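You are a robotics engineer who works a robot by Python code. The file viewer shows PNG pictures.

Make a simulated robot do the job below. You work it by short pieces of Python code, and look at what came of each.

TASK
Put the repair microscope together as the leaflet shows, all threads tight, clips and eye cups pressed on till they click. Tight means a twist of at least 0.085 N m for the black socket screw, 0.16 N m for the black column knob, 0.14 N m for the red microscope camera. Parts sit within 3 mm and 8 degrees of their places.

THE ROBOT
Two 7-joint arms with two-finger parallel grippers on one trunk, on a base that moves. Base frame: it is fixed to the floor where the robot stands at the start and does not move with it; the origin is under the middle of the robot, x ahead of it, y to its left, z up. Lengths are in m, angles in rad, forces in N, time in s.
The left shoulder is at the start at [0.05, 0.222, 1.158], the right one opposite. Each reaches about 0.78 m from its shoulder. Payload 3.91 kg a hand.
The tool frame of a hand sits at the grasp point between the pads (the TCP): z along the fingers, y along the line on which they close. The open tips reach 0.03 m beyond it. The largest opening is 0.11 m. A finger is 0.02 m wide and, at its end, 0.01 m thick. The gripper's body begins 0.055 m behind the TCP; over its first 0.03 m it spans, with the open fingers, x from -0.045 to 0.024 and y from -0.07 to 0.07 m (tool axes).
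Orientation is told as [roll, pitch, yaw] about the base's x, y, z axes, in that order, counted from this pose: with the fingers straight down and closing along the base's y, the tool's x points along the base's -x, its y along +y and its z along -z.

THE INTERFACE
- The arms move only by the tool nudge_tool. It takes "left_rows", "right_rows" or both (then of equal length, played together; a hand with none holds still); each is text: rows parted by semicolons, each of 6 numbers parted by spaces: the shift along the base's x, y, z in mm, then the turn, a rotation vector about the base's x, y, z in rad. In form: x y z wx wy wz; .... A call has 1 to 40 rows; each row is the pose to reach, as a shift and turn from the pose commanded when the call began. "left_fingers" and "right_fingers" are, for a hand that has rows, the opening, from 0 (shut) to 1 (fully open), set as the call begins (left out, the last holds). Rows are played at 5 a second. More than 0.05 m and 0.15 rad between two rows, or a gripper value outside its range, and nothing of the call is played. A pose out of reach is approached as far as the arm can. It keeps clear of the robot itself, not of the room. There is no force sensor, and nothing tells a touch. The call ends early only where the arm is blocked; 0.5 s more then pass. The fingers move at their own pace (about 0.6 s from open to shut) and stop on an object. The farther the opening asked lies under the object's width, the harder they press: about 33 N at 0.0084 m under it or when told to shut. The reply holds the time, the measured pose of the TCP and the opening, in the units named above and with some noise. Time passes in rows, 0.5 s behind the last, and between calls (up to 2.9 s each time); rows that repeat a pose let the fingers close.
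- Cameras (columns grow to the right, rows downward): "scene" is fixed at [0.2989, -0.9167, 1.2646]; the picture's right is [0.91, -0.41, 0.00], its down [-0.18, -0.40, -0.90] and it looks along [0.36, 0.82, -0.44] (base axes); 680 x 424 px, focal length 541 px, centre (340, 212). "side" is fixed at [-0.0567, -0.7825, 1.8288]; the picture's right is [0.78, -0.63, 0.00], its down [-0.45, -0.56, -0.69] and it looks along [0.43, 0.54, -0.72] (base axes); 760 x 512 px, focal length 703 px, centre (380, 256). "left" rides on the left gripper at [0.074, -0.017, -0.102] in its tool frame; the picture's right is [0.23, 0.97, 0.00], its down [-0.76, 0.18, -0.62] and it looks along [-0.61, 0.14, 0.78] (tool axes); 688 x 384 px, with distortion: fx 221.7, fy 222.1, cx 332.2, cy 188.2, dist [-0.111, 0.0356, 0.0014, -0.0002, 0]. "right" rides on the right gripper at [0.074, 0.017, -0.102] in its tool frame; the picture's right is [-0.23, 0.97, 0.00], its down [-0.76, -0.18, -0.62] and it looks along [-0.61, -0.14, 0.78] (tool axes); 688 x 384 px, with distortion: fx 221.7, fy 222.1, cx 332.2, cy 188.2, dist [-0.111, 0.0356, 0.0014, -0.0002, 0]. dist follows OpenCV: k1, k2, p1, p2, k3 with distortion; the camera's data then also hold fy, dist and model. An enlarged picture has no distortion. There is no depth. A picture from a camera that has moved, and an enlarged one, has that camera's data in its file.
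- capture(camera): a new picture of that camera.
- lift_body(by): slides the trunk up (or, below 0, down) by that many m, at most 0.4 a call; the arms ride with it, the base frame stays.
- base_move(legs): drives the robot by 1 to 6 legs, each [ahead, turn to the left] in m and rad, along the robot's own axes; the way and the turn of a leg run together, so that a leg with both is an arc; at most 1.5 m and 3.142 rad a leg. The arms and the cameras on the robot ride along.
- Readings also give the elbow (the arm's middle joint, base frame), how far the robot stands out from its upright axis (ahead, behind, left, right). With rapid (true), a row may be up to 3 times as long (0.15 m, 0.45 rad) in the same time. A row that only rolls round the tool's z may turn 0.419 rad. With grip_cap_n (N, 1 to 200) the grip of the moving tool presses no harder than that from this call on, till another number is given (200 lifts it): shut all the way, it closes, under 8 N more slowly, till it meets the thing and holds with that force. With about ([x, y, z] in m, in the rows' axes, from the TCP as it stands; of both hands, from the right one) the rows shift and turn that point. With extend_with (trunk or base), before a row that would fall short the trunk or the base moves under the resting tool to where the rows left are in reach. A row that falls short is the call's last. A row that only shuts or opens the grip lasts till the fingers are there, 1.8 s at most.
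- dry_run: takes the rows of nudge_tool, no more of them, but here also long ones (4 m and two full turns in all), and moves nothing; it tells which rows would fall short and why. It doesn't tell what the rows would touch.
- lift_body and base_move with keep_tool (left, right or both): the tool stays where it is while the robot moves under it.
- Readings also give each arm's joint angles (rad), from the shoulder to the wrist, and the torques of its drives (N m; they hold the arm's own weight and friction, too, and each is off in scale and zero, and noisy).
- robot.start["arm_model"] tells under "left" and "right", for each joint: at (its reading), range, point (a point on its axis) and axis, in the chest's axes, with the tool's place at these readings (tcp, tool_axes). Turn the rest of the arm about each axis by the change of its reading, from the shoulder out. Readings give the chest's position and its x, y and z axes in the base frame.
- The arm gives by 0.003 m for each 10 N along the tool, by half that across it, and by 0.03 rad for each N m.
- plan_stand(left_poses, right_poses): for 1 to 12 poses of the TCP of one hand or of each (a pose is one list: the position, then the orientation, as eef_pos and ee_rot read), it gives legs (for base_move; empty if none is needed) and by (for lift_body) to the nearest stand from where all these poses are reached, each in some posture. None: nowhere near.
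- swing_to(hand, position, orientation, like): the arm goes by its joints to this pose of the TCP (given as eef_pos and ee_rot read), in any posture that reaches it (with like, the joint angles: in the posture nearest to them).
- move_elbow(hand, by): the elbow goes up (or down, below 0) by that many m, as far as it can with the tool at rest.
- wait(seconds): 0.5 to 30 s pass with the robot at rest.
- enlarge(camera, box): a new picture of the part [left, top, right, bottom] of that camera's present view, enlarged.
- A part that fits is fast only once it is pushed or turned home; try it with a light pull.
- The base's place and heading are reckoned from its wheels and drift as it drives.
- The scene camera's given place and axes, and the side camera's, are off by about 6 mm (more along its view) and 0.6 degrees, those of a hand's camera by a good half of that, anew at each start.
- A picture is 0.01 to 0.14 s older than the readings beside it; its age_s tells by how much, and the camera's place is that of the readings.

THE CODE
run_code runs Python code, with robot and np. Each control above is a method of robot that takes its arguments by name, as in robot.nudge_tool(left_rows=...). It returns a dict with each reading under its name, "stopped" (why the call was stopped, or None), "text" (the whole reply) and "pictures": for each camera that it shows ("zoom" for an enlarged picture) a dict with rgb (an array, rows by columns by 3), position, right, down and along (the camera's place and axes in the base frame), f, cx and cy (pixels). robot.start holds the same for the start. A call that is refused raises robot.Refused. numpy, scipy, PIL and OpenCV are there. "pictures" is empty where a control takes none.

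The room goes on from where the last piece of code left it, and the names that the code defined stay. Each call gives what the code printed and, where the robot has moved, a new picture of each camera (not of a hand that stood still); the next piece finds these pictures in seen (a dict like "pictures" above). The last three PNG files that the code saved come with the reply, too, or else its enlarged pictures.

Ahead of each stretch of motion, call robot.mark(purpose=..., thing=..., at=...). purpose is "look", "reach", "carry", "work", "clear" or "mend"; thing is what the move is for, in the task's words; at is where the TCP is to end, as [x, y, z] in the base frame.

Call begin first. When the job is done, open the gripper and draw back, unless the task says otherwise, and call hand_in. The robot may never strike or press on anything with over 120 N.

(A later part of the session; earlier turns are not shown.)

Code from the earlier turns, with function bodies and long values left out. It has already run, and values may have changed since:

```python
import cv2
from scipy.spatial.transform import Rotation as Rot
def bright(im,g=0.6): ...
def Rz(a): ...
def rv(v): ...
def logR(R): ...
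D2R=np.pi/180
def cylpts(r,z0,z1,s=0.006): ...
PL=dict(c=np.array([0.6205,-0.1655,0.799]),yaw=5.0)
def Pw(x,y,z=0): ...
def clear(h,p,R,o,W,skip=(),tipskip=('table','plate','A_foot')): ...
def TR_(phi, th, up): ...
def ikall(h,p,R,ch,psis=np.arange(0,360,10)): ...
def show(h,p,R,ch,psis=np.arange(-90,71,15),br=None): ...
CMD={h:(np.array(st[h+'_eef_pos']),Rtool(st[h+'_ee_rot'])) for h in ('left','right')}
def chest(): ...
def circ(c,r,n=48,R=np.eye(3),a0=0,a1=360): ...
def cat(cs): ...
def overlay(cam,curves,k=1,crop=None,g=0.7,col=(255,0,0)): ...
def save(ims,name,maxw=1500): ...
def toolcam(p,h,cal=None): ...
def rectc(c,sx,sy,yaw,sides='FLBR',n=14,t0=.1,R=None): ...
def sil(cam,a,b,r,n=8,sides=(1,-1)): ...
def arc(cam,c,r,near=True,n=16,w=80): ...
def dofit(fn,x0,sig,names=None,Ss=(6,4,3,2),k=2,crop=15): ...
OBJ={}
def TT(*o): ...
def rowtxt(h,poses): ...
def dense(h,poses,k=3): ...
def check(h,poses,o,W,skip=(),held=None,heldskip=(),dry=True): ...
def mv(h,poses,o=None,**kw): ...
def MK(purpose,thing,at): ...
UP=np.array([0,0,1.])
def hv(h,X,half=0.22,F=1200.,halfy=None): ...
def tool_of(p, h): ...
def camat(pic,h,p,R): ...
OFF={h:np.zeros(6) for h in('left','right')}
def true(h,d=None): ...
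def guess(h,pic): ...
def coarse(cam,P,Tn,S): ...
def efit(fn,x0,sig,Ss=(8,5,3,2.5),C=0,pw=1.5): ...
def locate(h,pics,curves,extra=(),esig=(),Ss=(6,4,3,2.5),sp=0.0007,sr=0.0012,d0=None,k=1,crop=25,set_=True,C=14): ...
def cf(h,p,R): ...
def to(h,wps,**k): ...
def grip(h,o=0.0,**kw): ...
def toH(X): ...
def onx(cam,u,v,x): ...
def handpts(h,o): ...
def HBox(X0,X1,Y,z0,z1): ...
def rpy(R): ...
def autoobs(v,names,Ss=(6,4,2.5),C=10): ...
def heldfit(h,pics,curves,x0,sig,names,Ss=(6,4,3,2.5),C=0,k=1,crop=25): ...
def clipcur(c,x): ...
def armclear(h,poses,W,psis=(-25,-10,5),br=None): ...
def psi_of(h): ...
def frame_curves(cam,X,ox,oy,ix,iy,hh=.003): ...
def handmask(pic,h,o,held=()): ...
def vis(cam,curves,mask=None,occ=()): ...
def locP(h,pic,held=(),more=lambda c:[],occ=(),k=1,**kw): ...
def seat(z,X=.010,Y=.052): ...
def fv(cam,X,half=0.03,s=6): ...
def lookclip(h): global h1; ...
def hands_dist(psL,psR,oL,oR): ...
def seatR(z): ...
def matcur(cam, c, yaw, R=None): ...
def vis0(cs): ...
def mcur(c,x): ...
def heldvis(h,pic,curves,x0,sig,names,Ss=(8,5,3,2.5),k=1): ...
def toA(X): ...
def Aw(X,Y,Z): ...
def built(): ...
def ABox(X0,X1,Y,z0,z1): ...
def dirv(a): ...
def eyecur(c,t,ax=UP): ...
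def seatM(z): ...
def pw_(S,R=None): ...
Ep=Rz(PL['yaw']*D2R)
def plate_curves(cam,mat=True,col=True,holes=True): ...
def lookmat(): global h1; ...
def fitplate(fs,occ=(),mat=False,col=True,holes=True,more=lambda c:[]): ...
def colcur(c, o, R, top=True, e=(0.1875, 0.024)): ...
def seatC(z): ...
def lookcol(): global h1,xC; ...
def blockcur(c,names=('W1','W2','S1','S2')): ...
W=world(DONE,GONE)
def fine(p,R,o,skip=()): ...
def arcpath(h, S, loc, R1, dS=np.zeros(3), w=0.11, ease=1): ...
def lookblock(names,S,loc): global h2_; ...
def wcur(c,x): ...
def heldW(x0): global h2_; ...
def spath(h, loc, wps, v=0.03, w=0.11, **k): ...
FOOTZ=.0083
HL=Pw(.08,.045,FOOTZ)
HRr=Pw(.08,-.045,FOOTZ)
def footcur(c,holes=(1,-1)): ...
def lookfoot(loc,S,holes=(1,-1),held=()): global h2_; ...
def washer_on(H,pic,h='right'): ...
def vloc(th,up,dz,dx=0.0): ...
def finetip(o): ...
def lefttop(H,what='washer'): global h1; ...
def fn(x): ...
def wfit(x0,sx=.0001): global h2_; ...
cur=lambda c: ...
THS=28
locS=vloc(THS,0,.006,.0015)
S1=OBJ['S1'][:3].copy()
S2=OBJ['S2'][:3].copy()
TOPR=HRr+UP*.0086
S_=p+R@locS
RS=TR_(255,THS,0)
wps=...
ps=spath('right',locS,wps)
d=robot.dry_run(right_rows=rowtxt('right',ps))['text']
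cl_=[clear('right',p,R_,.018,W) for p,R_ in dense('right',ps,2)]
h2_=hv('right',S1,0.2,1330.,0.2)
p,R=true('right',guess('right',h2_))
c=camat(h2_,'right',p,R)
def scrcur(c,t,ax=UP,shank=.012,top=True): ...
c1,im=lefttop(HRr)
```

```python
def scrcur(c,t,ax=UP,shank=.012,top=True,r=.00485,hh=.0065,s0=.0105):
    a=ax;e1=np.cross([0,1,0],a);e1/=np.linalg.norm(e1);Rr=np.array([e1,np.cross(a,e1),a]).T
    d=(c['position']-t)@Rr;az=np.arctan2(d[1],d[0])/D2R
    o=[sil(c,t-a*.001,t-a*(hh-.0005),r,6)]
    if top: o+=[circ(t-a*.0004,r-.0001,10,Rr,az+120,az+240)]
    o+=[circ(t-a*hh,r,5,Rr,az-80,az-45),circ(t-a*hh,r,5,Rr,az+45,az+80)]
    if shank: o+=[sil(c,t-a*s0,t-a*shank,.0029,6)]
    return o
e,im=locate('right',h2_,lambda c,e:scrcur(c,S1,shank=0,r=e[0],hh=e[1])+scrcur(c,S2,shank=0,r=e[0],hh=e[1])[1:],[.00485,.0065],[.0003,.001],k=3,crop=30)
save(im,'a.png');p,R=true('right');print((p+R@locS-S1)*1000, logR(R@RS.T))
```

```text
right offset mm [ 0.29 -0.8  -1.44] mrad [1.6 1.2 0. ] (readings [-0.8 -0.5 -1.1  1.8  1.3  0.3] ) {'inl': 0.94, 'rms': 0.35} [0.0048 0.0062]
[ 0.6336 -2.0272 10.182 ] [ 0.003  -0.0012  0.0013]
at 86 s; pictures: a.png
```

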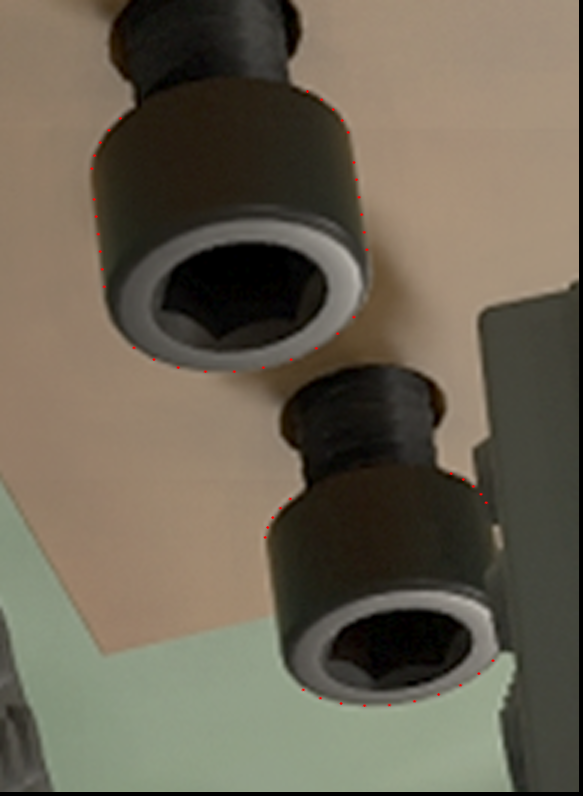

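```python
locS=vloc(THS,0,.007,.001)
ps=spath('right',locS,[(S1+UP*.004,RS),(S1,RS)],v=.008,ease=1);print(len(ps))
MK('reach','black socket screw',S1-RS@locS);mv('right',ps)
h2_=hv('right',S1,0.2,1330.,0.16)
e,im=locate('right',h2_,lambda c,e:scrcur(c,S1,shank=0,hh=.0061),k=3,crop=50)
save(im,'a.png');p,R=true('right');print((p+R@locS-S1)*1000, R.T@(p+R@locS-S1)*1000)
```

```text
3
t=86.5 right pos [ 0.557  -0.3638  0.8296] err mm [ 0.2  0.3 -0.3] mrad [ 5. -1. -1.] open 0.018 q [ 0.63  1.45 -1.16  2.02  1.66 -0.81 -0.93] tau [4.19, 7.36, 5.54, 2.42, 0.38, 0.32, 0.05]
right offset mm [ 0.59 -0.89 -1.3 ] mrad [ 4.9 -1.8  0.3] (readings [ 0.5  0.  -0.2  5.  -1.8  0.3] ) {'inl': 0.88, 'rms': 0.3} 
[ 0.3723 -0.0131  0.1615] [-0.1497 -0.3634 -0.1021]
at 87 s; pictures: scene, right, side, a.png
```

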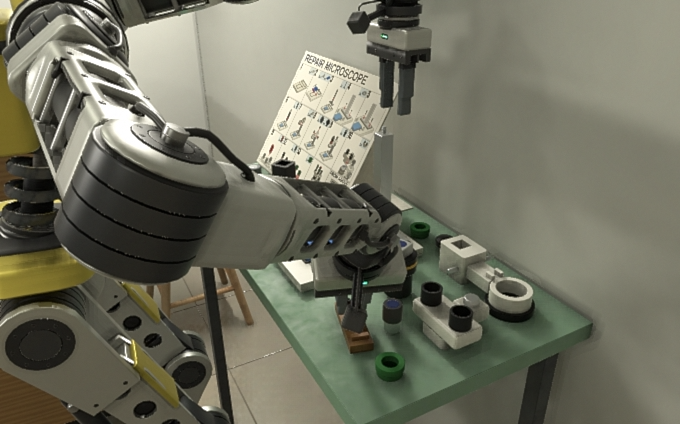

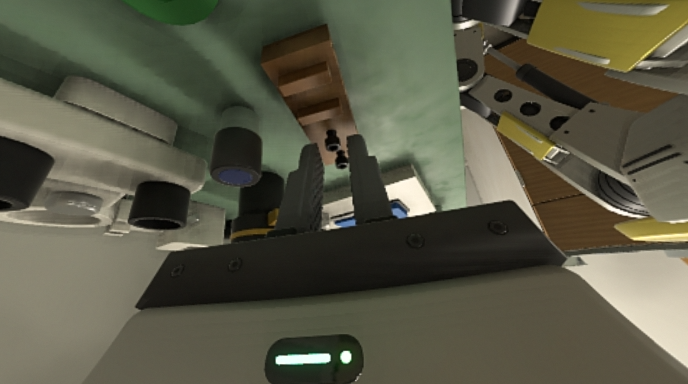

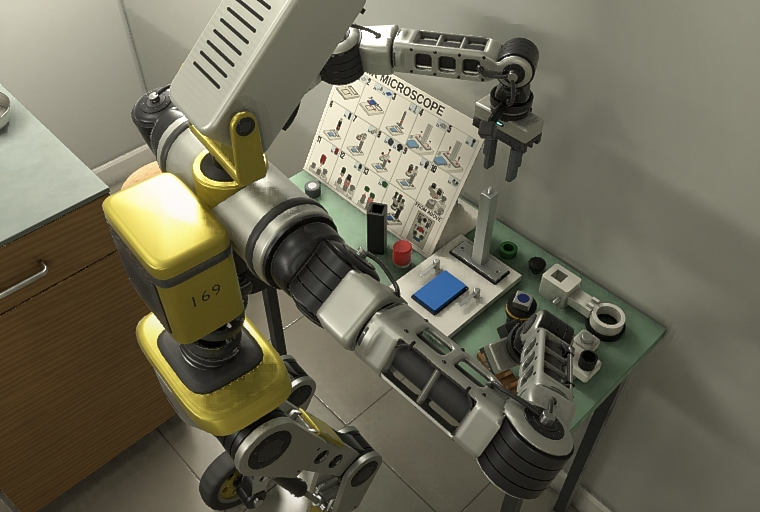

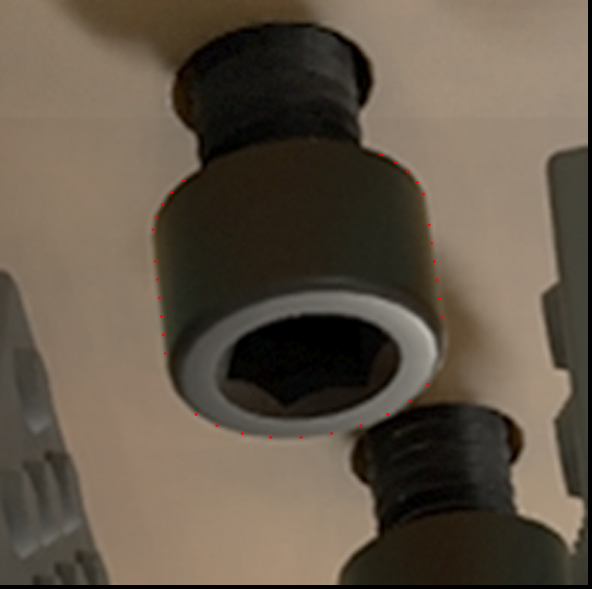

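```python
grip('right',0.0)
ha=hv('right',S1,0.14,1330.,0.14)
p0,R0c=CMD['right']
MK('carry','black socket screw',HRr+UP*.05)
mv('right',[(p0+UP*z,R0c) for z in (.004,.012,.022,.028)])
p,R=true('right');h2_=hv('right',p+R@locS-UP*.01,0.14,1330.,0.16)
RSl=TR_(180,THS,0).T   # world axes (wrist toward -x) in the tool frame
def heldscr(c,x,L=None):
    # x: top centre xyz (tool), pitch, roll, length ; returns curves in the tool frame
    Rr=RSl@rv([x[4],x[3],0]);a=Rr[:,2];t=np.array(x[:3]);d=(c['position']-t)@Rr;az=np.arctan2(d[1],d[0])/D2R
    return [circ(t-a*.0004,.00475,10,Rr,az+135,az+225),circ(t-a*.0061,.00485,4,Rr,az-62,az-42),circ(t-a*.0061,.00485,4,Rr,az+42,az+62),sil(c,t-a*.0105,t-a*(x[5]-.001),.0029,14),circ(t-a*x[5],.0026,8,Rr,az-50,az+50)]
ct=toolcam(h2_,'right');ca=toolcam(ha,'right')
save([overlay(ca,heldscr(ca,[*locS,0,0,.024]),3),overlay(ct,heldscr(ct,[*locS,0,0,.024]),3)],'a.png',2400)
```

```text
t=87.1 right pos [ 0.5569 -0.3637  0.8297] err mm [ 0.1  0.4 -0.2] mrad [-2.  5. -1.] open 0.0088 q [ 0.64  1.45 -1.16  2.02  1.65 -0.82 -0.91] tau [5.03, 6.62, 5.68, 2.43, 0.37, 0.28, 0.08]
t=88.3 right pos [ 0.5571 -0.3643  0.8579] err mm [ 0.3 -0.2  0. ] mrad [-2.  5.  1.] open 0.0088 q [ 0.67  1.49 -1.12  2.08  1.68 -0.87 -0.89] tau [4.79, 6.49, 5.86, 2.28, 0.39, 0.19, 0.11]
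at 88 s; pictures: scene, right, side
```

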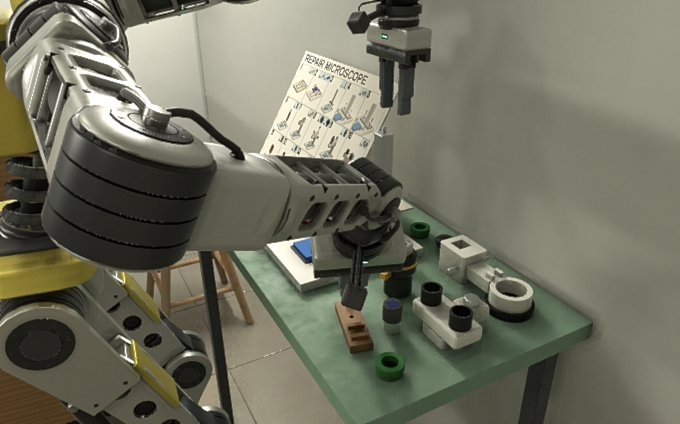

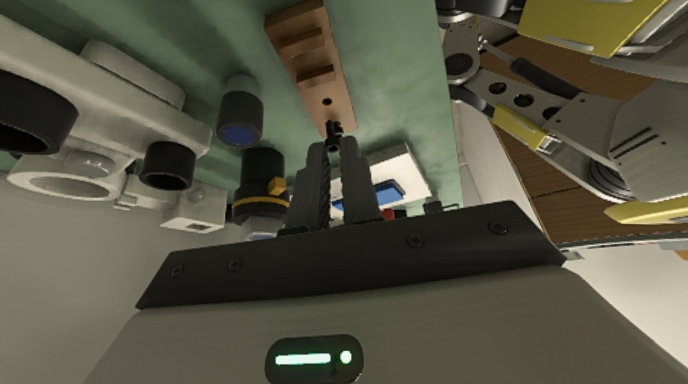

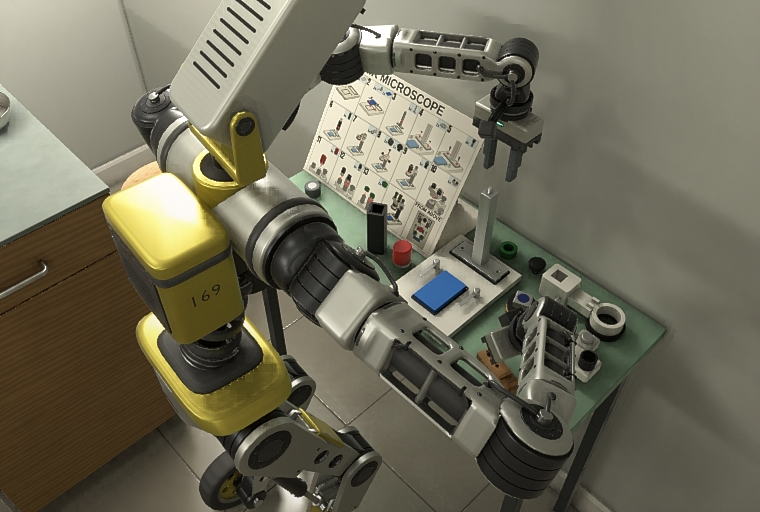

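```python
save([overlay(ca,heldscr(ca,[*locS,0,0,.024]),2),overlay(ct,heldscr(ct,[*locS,0,0,.024]),2)],'a.png')
```

```text
at 88 s; pictures: a.png
```

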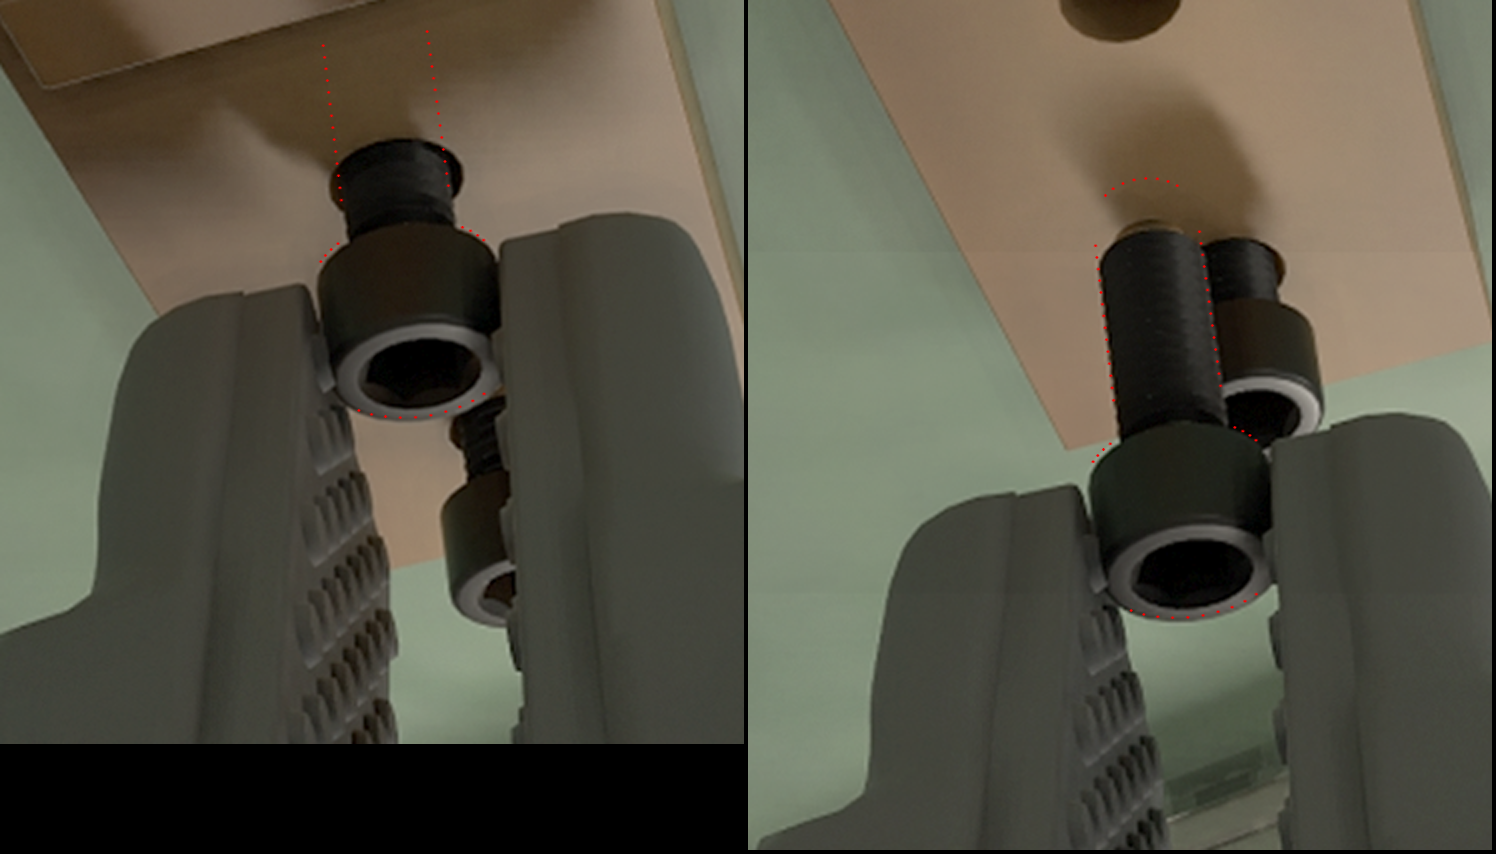

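```python
def heldscr(c,x):
    Rr=RSl@rv([x[4],x[3],0]);a=Rr[:,2];t=np.array(x[:3]);d=(c['position']-t)@Rr;az=np.arctan2(d[1],d[0])/D2R
    return [circ(t-a*.0004,.00475,10,Rr,az+135,az+225),circ(t-a*.0061,.00485,4,Rr,az-62,az-42),circ(t-a*.0061,.00485,4,Rr,az+42,az+62),circ(t,.0043,10,Rr,az-60,az+60),sil(c,t-a*.0105,t-a*(x[5]-.002),.0029,14),circ(t-a*x[5],.0023,8,Rr,az-50,az+50)]
xs,im=dofit(lambda x:[(ct,cat(heldscr(ct,x)))],[*locS,0,0,.0225],[.0005,.0003,.0005,.03,.01,.001],'x y z pitch roll L',Ss=(6,3,2),k=4,crop=25);save(im,'a.png')
tipS=xs[:3]-RSl@rv([xs[4],xs[3],0])[:,2]*xs[5]
scrpts=np.vstack([cylpts(.003,-.0225,-.006,.002)])@RSl.T+locS
p,R=true('right');S_=p+R@tipS
RI=TR_(305,THS,0);WT=HRr+UP*.0016
wps=[(S_+[.003,.012,.022],R),([0.60,-0.255,0.845],TR_(258,THS,0)),([0.665,-0.222,0.842],TR_(275,THS,0)),(WT+UP*.022,RI),(WT+UP*.005,RI)]
ps=spath('right',tipS,wps)
print(robot.dry_run(right_rows=rowtxt('right',ps))['text'],len(ps))
print([(float(a[0]),a[1],a[2]) for a in [clear('right',p,R_,.009,W) for p,R_ in ps]])
check('right',ps,.009,W,held=scrpts,heldskip=('scr1','block','A_foot'),dry=False)
armclear('right',ps,W);hands_dist([CMD['left']],ps,.04,.009)
```

```text
{'inl': 0.86, 'rms': 0.46} x=0.0058 y=0.0001 z=0.0241 pitch=-0.0271 roll=-0.0013 L=0.0225
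every row is in reach 15
[(29.1, 'tip', 'scr1'), (44.8, 'tip', 'scr2'), (37.5, 'tip', 'zoom'), (33.0, 'tip', 'zoom'), (31.5, 'finger', 'zoom'), (33.1, 'finger', 'zoom'), (38.7, 'finger', 'zoom'), (43.1, 'tip', 'A_column'), (29.7, 'tip', 'A_column'), (23.0, 'tip', 'A_column'), (18.6, 'tip', 'A_column'), (15.5, 'tip', 'A_column'), (12.7, 'tip', 'A_column'), (11.6, 'tip', 'A_column'), (11.6, 'tip', 'A_column')]
right 15 rows; hand clearance (np.float64(11.6), 'tip', 'A_column') at row 14.0; held (np.float64(16.0), 'plate', 15.0); 
arm {-25: ((45, 'wall', 13), (0.38, 4, 2)), -10: ((45, 'wall', 13), (0.38, 4, 2)), 5: ((45, 'wall', 13), (0.11, 3, 0))}
hand to hand mm 36 row 12
at 88 s; pictures: scene, side, a.png
```

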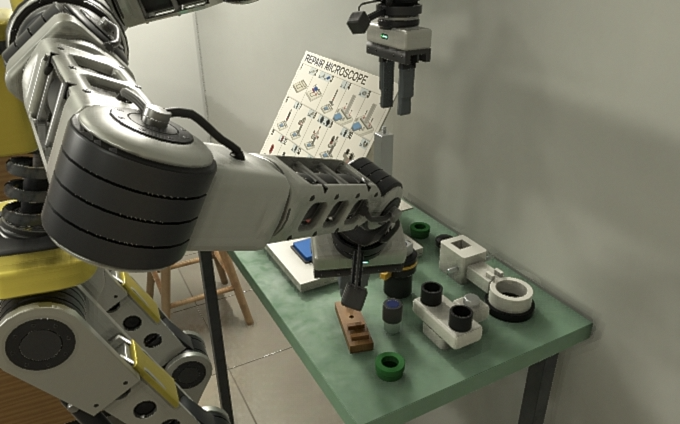

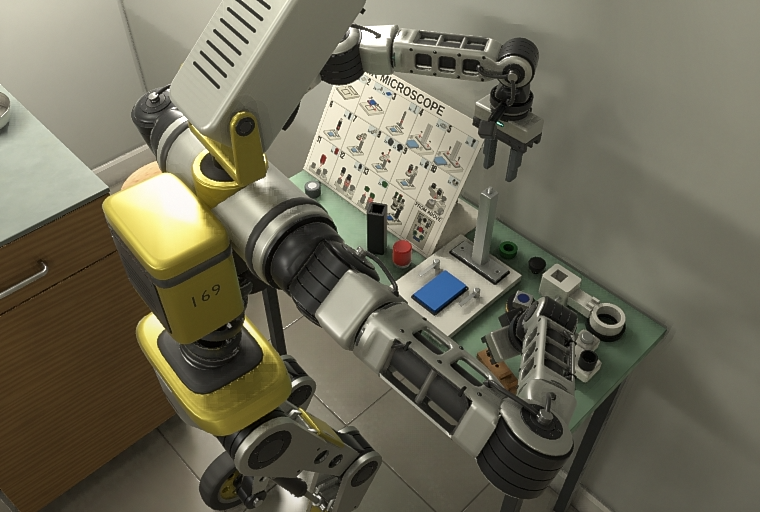

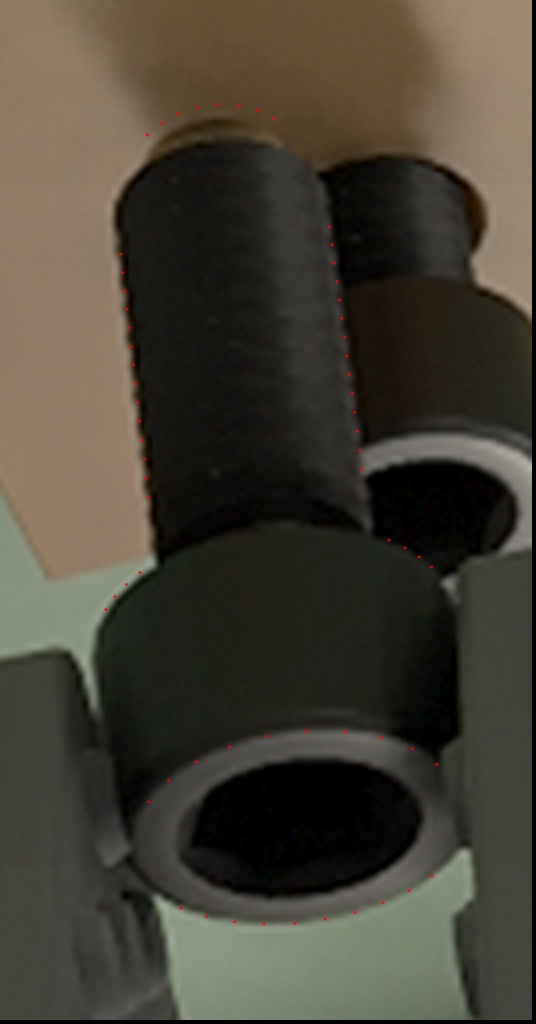

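```python
MK('carry','black socket screw',ps[-1][0]);mv('right',ps)
def footcur2(c,H):
    o=Pw(.08,0,FOOTZ);R=Rz(PL['yaw']*D2R)
    return [rectc(o-UP*.0002,.0398,.1138,0,'F',24,.03,R=R),rectc(Pw(.08,0,0),.0479,.122,0,'BR',24,R=R),rectc(Pw(-.035,0,.0102),.0898,.0558,0,'BL',16,R=R)]+[circ(Pw(.01,s_*.052,.0181),.005,16) for s_ in(1,-1)]
h2_=hv('right',WT+UP*.008,0.45,1330.,0.25)
p,R=true('right',guess('right',h2_));c=camat(h2_,'right',p,R)
save([overlay(c,footcur2(c,HRr)+[circ(WT,.006,24),circ(WT,.00325,16)])],'a.png')
pl,Rl=true('left');hl=hv('left',WT+UP*.01,0.1,1330.,0.08);cl=camat(hl,'left',pl,Rl)
def scrw(c,x,p,R):
    ctl=dict(position=(c['position']-p)@R);return [(P@R.T+p,T@R.T) for P,T in heldscr(ctl,x)]
save([overlay(cl,scrw(cl,xs,p,R)+[circ(WT,.006,24),circ(WT,.00325,16)],4)],'b.png')
```

```text
t=91.8 right pos [ 0.7141 -0.2118  0.8584] err mm [ 1.5  0.3 -1.2] mrad [-0.  1.  0.] open 0.0088 q [ 1.12  0.53 -1.22  1.17  1.66 -1.54 -1.61] tau [12.62, 0.96, 5.96, 2.65, 0.59, -0.11, 0.05]
at 92 s; pictures: scene, right, side, a.png, b.png
```

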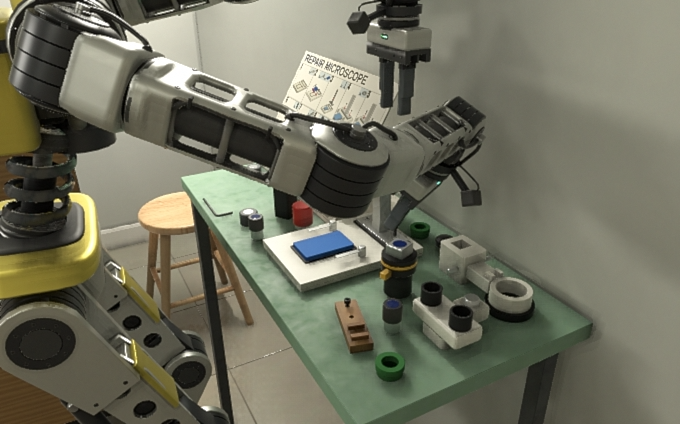

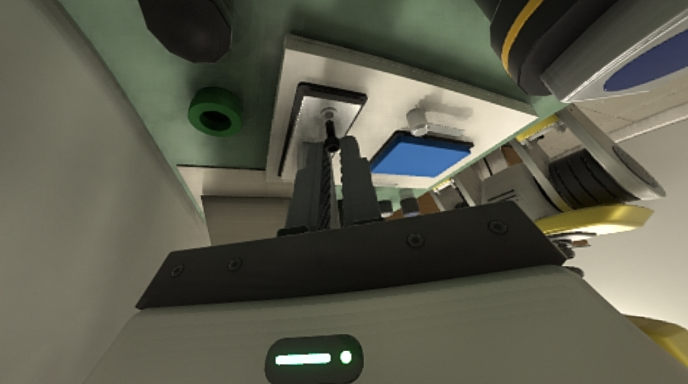

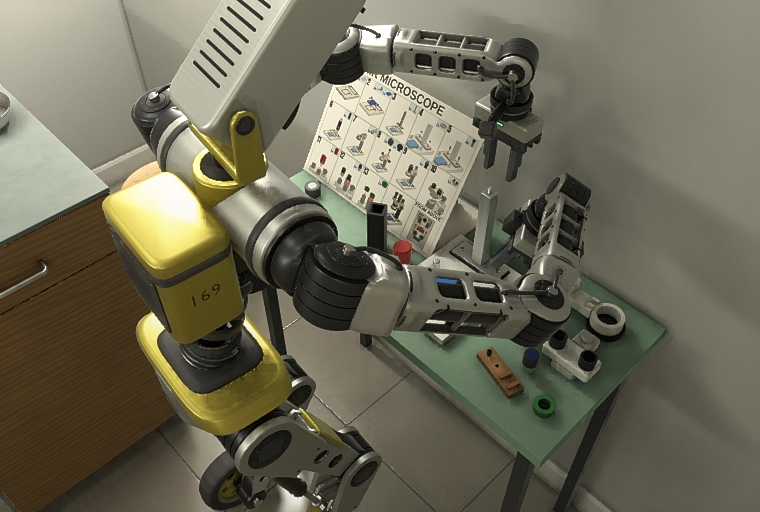

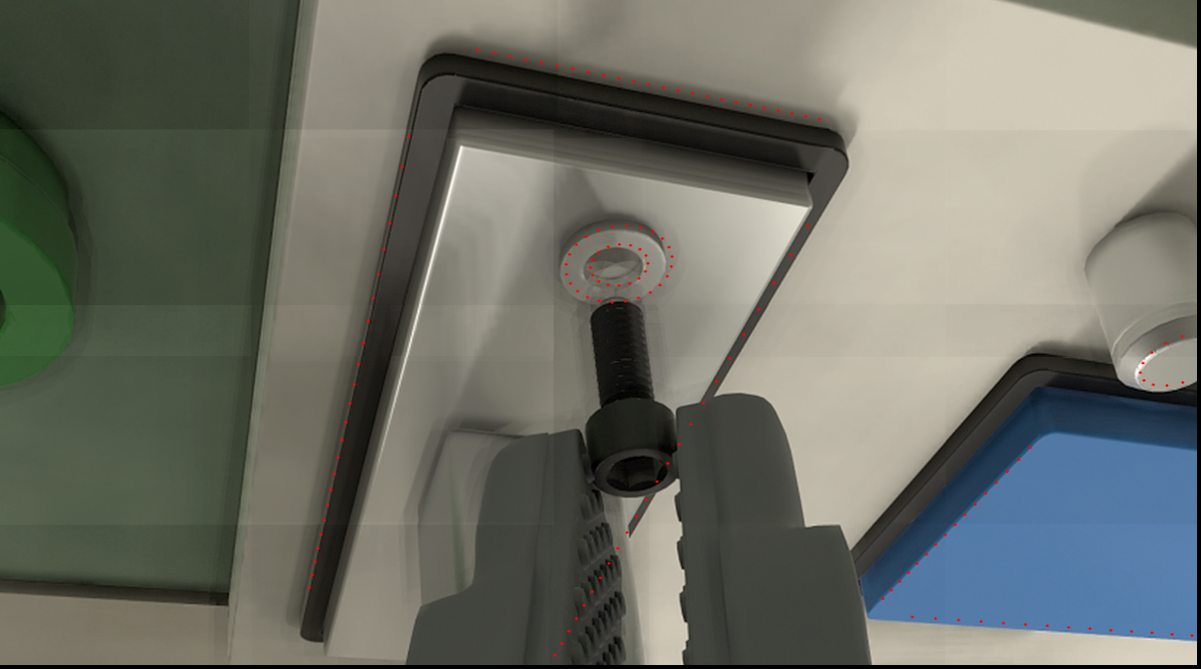

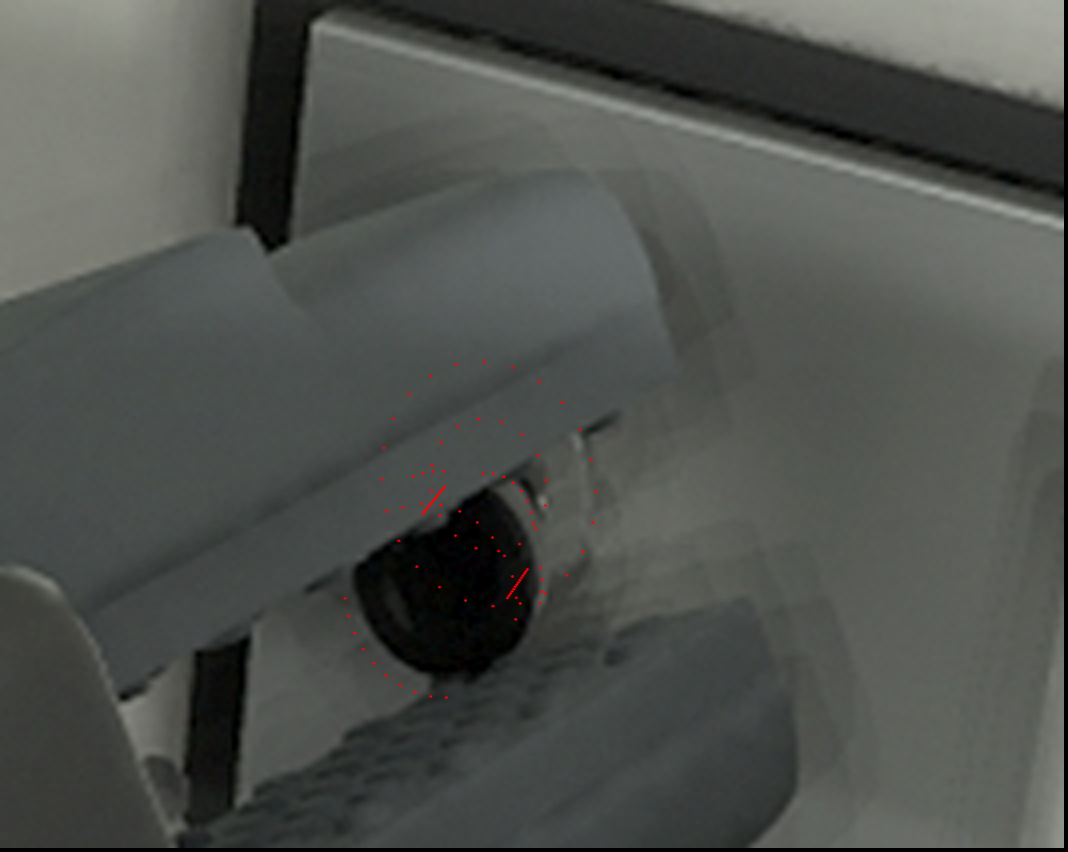

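```python
WR=HRr+Ep@[-.0001,0,.0016]
def footR(c,wash=True):
    o=Pw(.08,0,FOOTZ);R=Rz(PL['yaw']*D2R)
    cs=[rectc(o-UP*.0002,.0398,.1138,0,'F',40,.03,R=R),rectc(Pw(.08,0,0),.0479,.122,0,'BR',24,R=R)]
    if wash: cs+=[arc(c,WR-UP*.0016,.006,True,12,70),circ(WR,.00325,16)]
    return cs
hm=handmask(h2_,'right',.009,[scrpts]);cu=vis(c,footR(c),hm,[W['A_column']])
e,im=locate('right',h2_,lambda c,e:[cu],crop=40,C=10);p,R=true('right');c=camat(h2_,'right',p,R);ct=toolcam(h2_,'right')
xs,im2=dofit(lambda x:[(ct,cat(heldscr(ct,x)))],[*locS,0,0,.022],[.0005,.0003,.0005,.03,.01,.0005],'x y z pitch roll L',Ss=(6,3,2),k=3,crop=25)
tipS=xs[:3]-RSl@rv([xs[4],xs[3],0])[:,2]*xs[5]
print('tip-washer',(p+R@tipS-WR)*1000,'top',(p+R@xs[:3]-WR)*1000)
f1=fv('scene',WT+UP*.012,.02)
save(im+im2+[overlay(cl,scrw(cl,xs,p,R)+[circ(WR,.006,24),circ(WR,.00325,16)],4,30),overlay(f1,scrw(f1,xs,p,R)+[circ(WR,.006,24)],4)],'a.png')
```

```text
right offset mm [ 1.78 -1.57  0.24] mrad [-0.1 -0.8  0.1] (readings [ 1.3  0.3 -0.8  0.1 -0.7  0.4] ) {'inl': 0.65, 'rms': 0.33} 
{'inl': 0.89, 'rms': 0.35} x=0.0057 y=0.0001 z=0.0243 pitch=-0.0269 roll=-0.0010 L=0.0220
tip-washer [ 1.2084 -0.8668  6.9445] top [ 1.5509 -1.2539 28.9218]
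at 92 s; pictures: a.png
```

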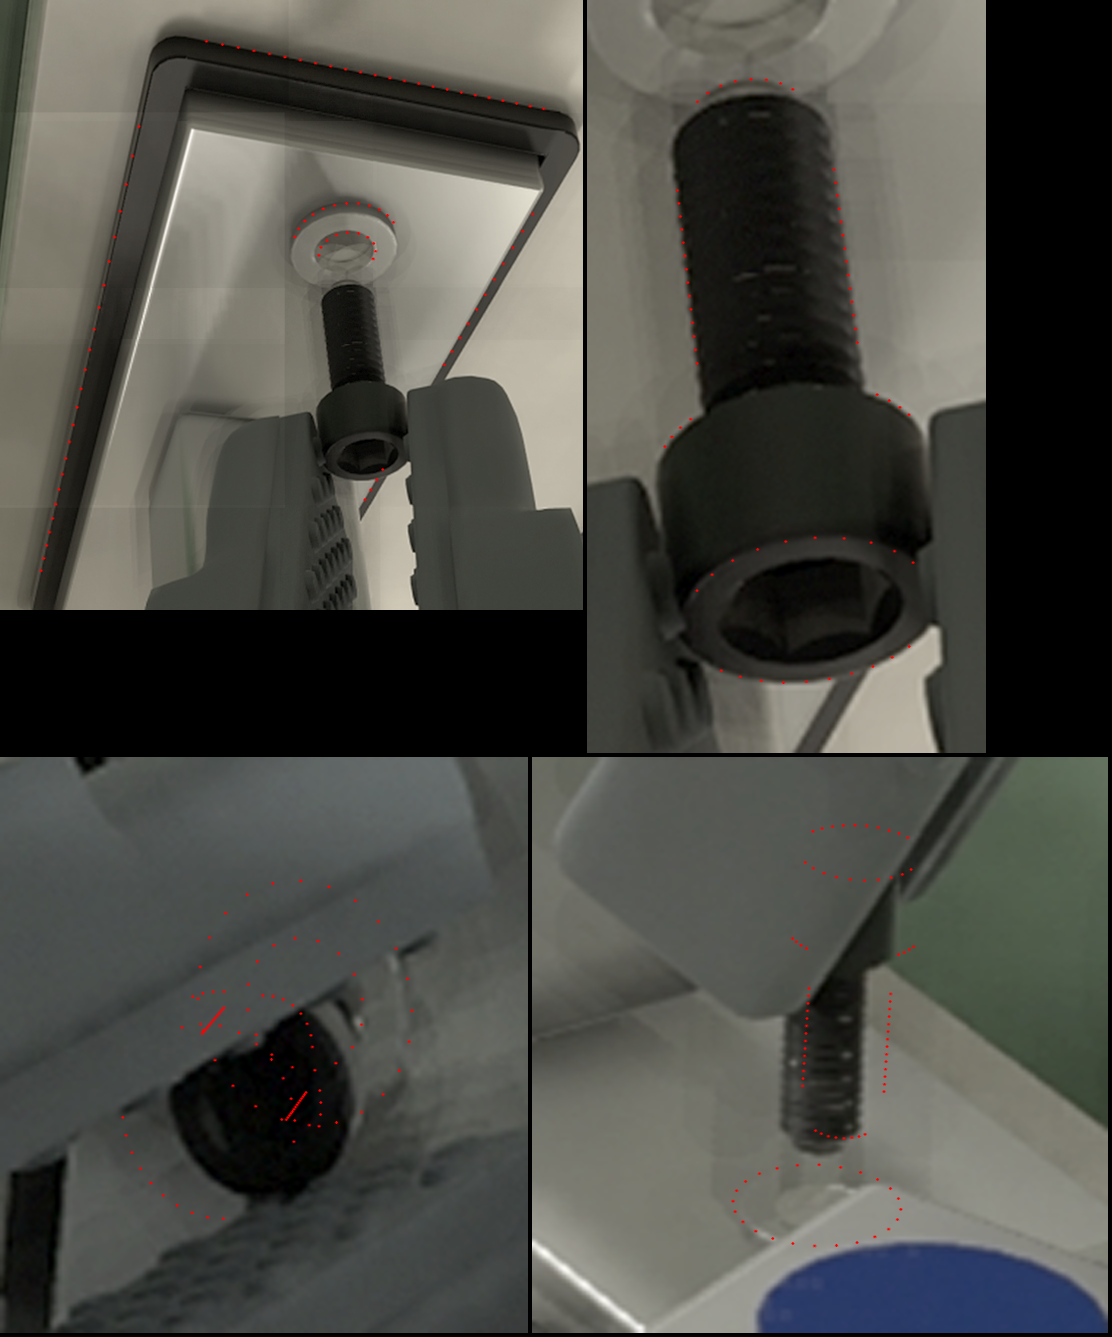

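```python
def fingerboxes(p,R,o):
    return [dict(k='box',p=p+R@[0,s_*(o/2+.006),-.013],R=R,h=np.array([.0105,.0065,.0435])) for s_ in(1,-1)]
def scr_side(c,t,a):
    return [sil(c,t-a*.0125,t-a*.0205,.0029,12)]
def scr_top(c,t,a):
    Rr=Rot.align_vectors([a],[UP])[0].as_matrix();d=(c['position']-t)@Rr;az=np.arctan2(d[1],d[0])/D2R
    return [circ(t-a*.0006,.00485,20,Rr,az+100,az+260),circ(t-a*.006,.00485,20,Rr,az-80,az+80)]
def scrpose(x,p,R): return p+R@x[:3],R@RSl@rv([x[4],x[3],0])[:,2]
def joint(xs,hr,cu,cl,f1,d0,o=.009):
    p,R=true('right',d0);t,a=scrpose(xs,p,R)
    P,Tn=cat(scr_top(cl,t,a));Pv,_=vis(cl,[(P,Tn)],None,fingerboxes(p,R,o+.0));ok=np.array([(np.abs(Pv-q).sum(1)<1e-9).any() for q in P])
    ct=toolcam(hr,'right')
    def fn(x):
        p,R=true('right',x[:6]);t,a=scrpose(x[6:],p,R);P,Tn=cat(scr_top(cl,t,a))
        out=[(camat(hr,'right',p,R),cu),(ct,cat(heldscr(ct,x[6:]))),(cl,(P[ok],Tn[ok]))]
        if f1 is not None: out.append((f1,cat(scr_side(f1,t,a))))
        return out
    x,i=efit(fn,np.r_[d0,xs],[.001]*3+[.0012]*3+[.0004,.0003,.0004,.03,.01,.0003],(8,5,3,2))
    OFF['right']=x[:6].copy();p,R=true('right');t,a=scrpose(x[6:],p,R);print(i,'off',x[:6]*1000,'xs',x[6:],'axis',a)
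    return x[6:],t,a,[overlay(c,[cu_],k,25) for (c,cu_),k in zip(fn(x),(1,2,4,4))]
wcu=cat([arc(c,WR-UP*.0016,.006,True,16,70),circ(WR,.00325,24)])
d0=guess('right',h2_)+[0,.0003,0,0,0,0]
xs,t,a,im=joint(np.r_[xs[:5],.0218],h2_,wcu,cl,f1,d0);print('top',(t-WR)*1000,'tip',(t-a*xs[5]-WR)*1000);save(im,'a.png')
```

```text
{'inl': 0.82, 'rms': 0.45} off [ 0.7817 -0.3171 -0.905   0.0478 -0.5964  0.3623] xs [ 0.0057  0.0001  0.0243 -0.0357 -0.0021  0.0216] axis [ 0.0199 -0.0256  0.9995]
top [ 0.5486  0.0064 27.7737] tip [0.119  0.559  6.2121]
at 92 s; pictures: a.png
```

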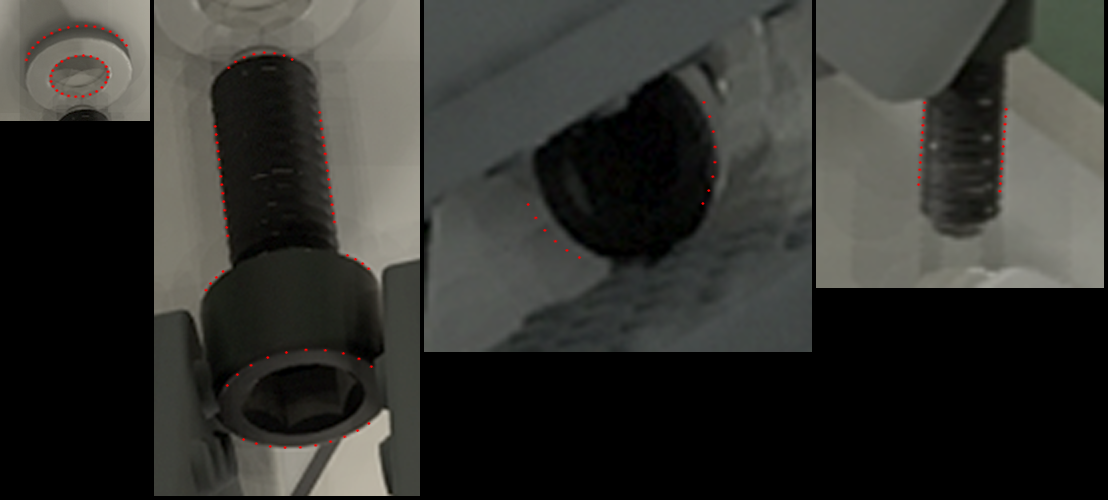

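```python
tipS=xs[:3]-RSl@rv([xs[4],xs[3],0])[:,2]*xs[5]
p,R=true('right');w=np.cross(a,UP)*.7;R1=rv(w)@R
ps=spath('right',tipS,[(WR+[0,.0001,.0012],R1)],v=.004,ease=1);print(len(ps))
MK('carry','black socket screw',ps[-1][0]);mv('right',ps)
def lookscrew(WR,xs,scene=True):
    global h2_,cl,f1,hl
    h2_=hv('right',WR+UP*.01,0.12,1330.,0.14);p,R=true('right',guess('right',h2_));c=camat(h2_,'right',p,R)
    hl=hv('left',WR+UP*.01,0.1,1330.,0.08);cl=camat(hl,'left',pl,Rl);f1=fv('scene',WR+UP*.012,.02) if scene else None
    return c
c=lookscrew(WR,xs)
wcu=cat([arc(c,WR-UP*.0016,.006,True,16,70),arc(c,WR,.00325,True,12,70)])
xs,t,a,im=joint(xs,h2_,wcu,cl,f1,OFF['right'].copy());print('top',(t-WR)*1000,'tip',(t-a*xs[5]-WR)*1000)
save(im+[cv2.resize(bright(h2_['rgb'],.7),None,fx=2,fy=2,interpolation=cv2.INTER_CUBIC),overlay(f1,[circ(WR,.006,24)],4)],'a.png')
```

```text
3
t=92.6 right pos [ 0.7113 -0.2115  0.8551] err mm [-0.5  0.2  0.4] mrad [ 1. -4. -2.] open 0.0088 q [ 1.11  0.53 -1.22  1.19  1.64 -1.52 -1.6 ] tau [12.18, 1.64, 5.66, 3.08, 0.51, 0.07, 0.11]
{'inl': 0.84, 'rms': 0.45} off [ 0.9265  0.519  -0.9366  0.069  -0.5956  0.3566] xs [ 0.0057  0.      0.0244 -0.0349 -0.002   0.0215] axis [ 0.0056 -0.0069  1.    ]
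top [ 0.2444  0.8925 22.6813] tip [0.1239 1.0416 1.1809]
at 93 s; pictures: scene, right, side, a.png
```

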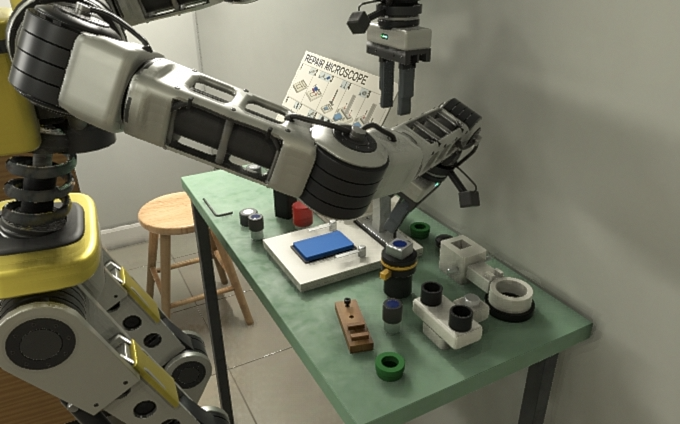

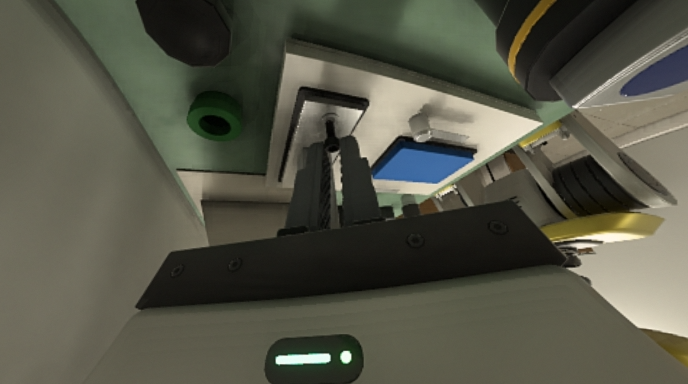

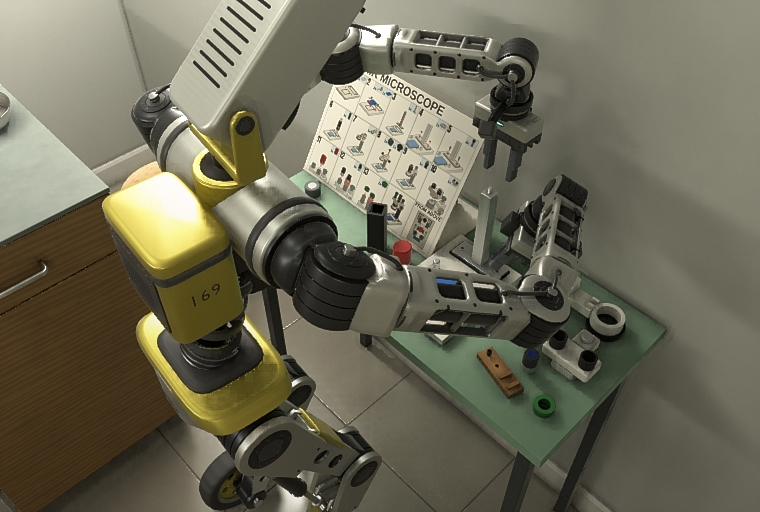

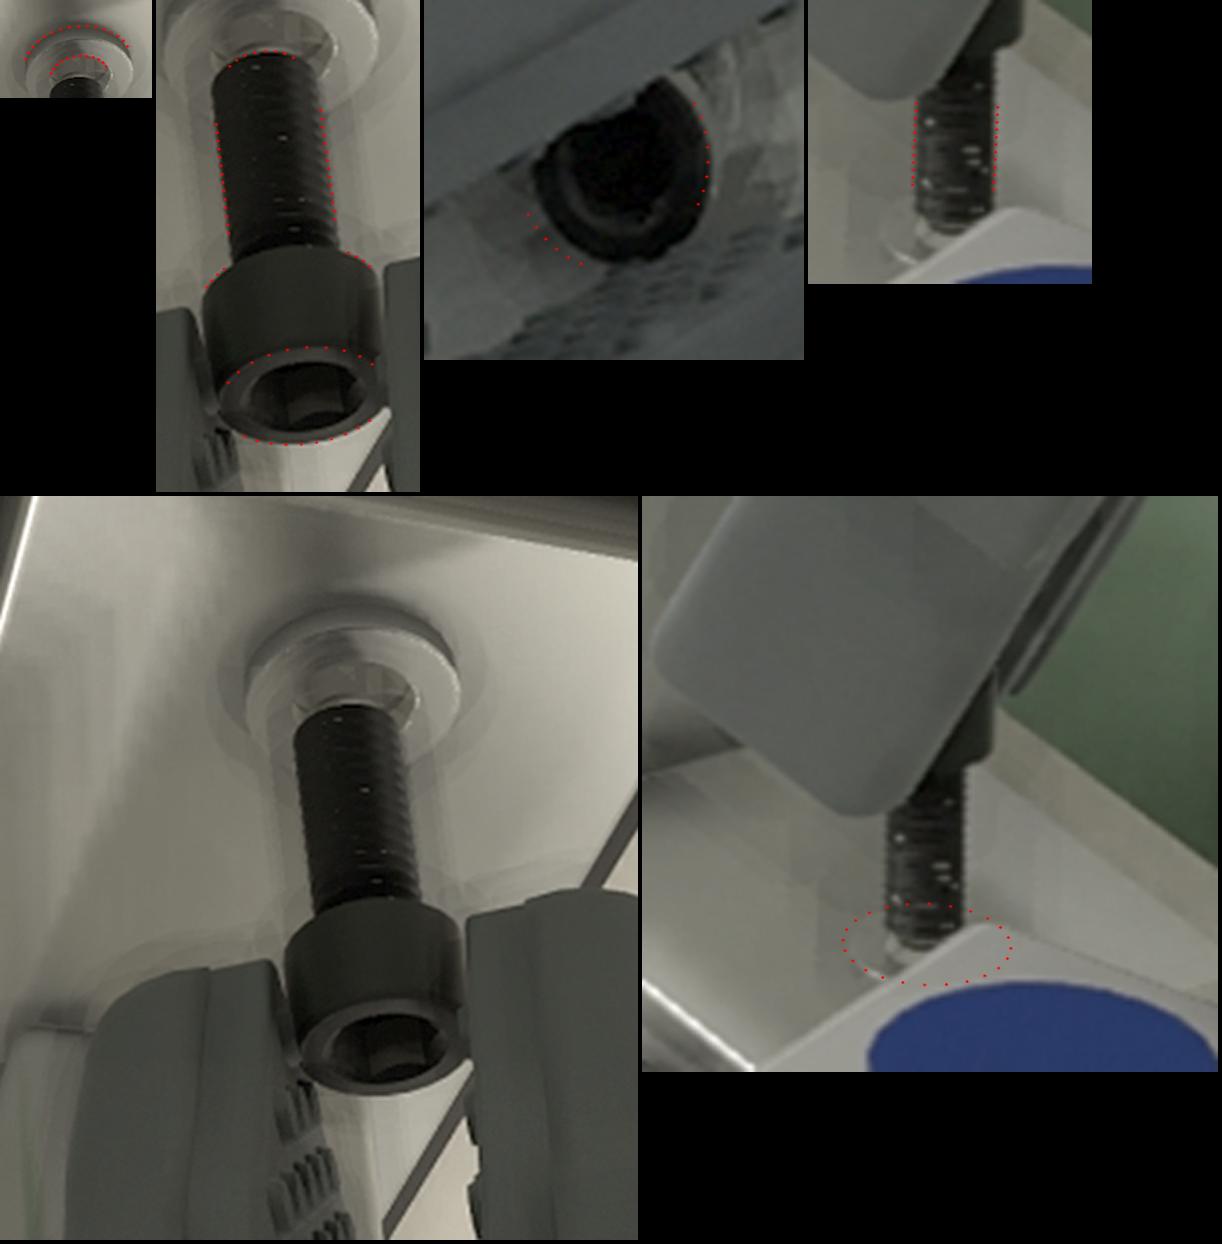

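```python
p0,R0c=CMD['right'];mv('right',[(p0+[0,-.0008,0],R0c)])
c=lookscrew(WR,xs)
wcu=cat([arc(c,WR-UP*.0016,.006,True,16,70),arc(c,WR,.00325,True,12,70)])
xs,t,a,im=joint(xs,h2_,wcu,cl,f1,OFF['right'].copy());print('top',(t-WR)*1000,'tip',(t-a*xs[5]-WR)*1000)
save(im+[cv2.resize(bright(h2_['rgb'],.7),None,fx=2,fy=2,interpolation=cv2.INTER_CUBIC),overlay(f1,[circ(WR,.006,24)],4)],'a.png')
```

```text
t=93.0 right pos [ 0.7121 -0.2124  0.8555] err mm [0.3 0.1 0.8] mrad [ 1. -4. -2.] open 0.0088 q [ 1.11  0.53 -1.22  1.19  1.64 -1.52 -1.6 ] tau [12.05, 1.73, 5.95, 3.04, 0.63, -0.03, 0.05]
{'inl': 0.83, 'rms': 0.41} off [ 0.5487  0.2986 -1.1093  0.0234 -0.5665  0.36  ] xs [ 0.0056  0.      0.0244 -0.0318 -0.0025  0.0215] axis [ 0.0034 -0.0047  1.    ]
top [-0.1581 -0.0984 22.4826] tip [-0.2316  0.0019  1.0187]
at 93 s; pictures: scene, side, a.png
```

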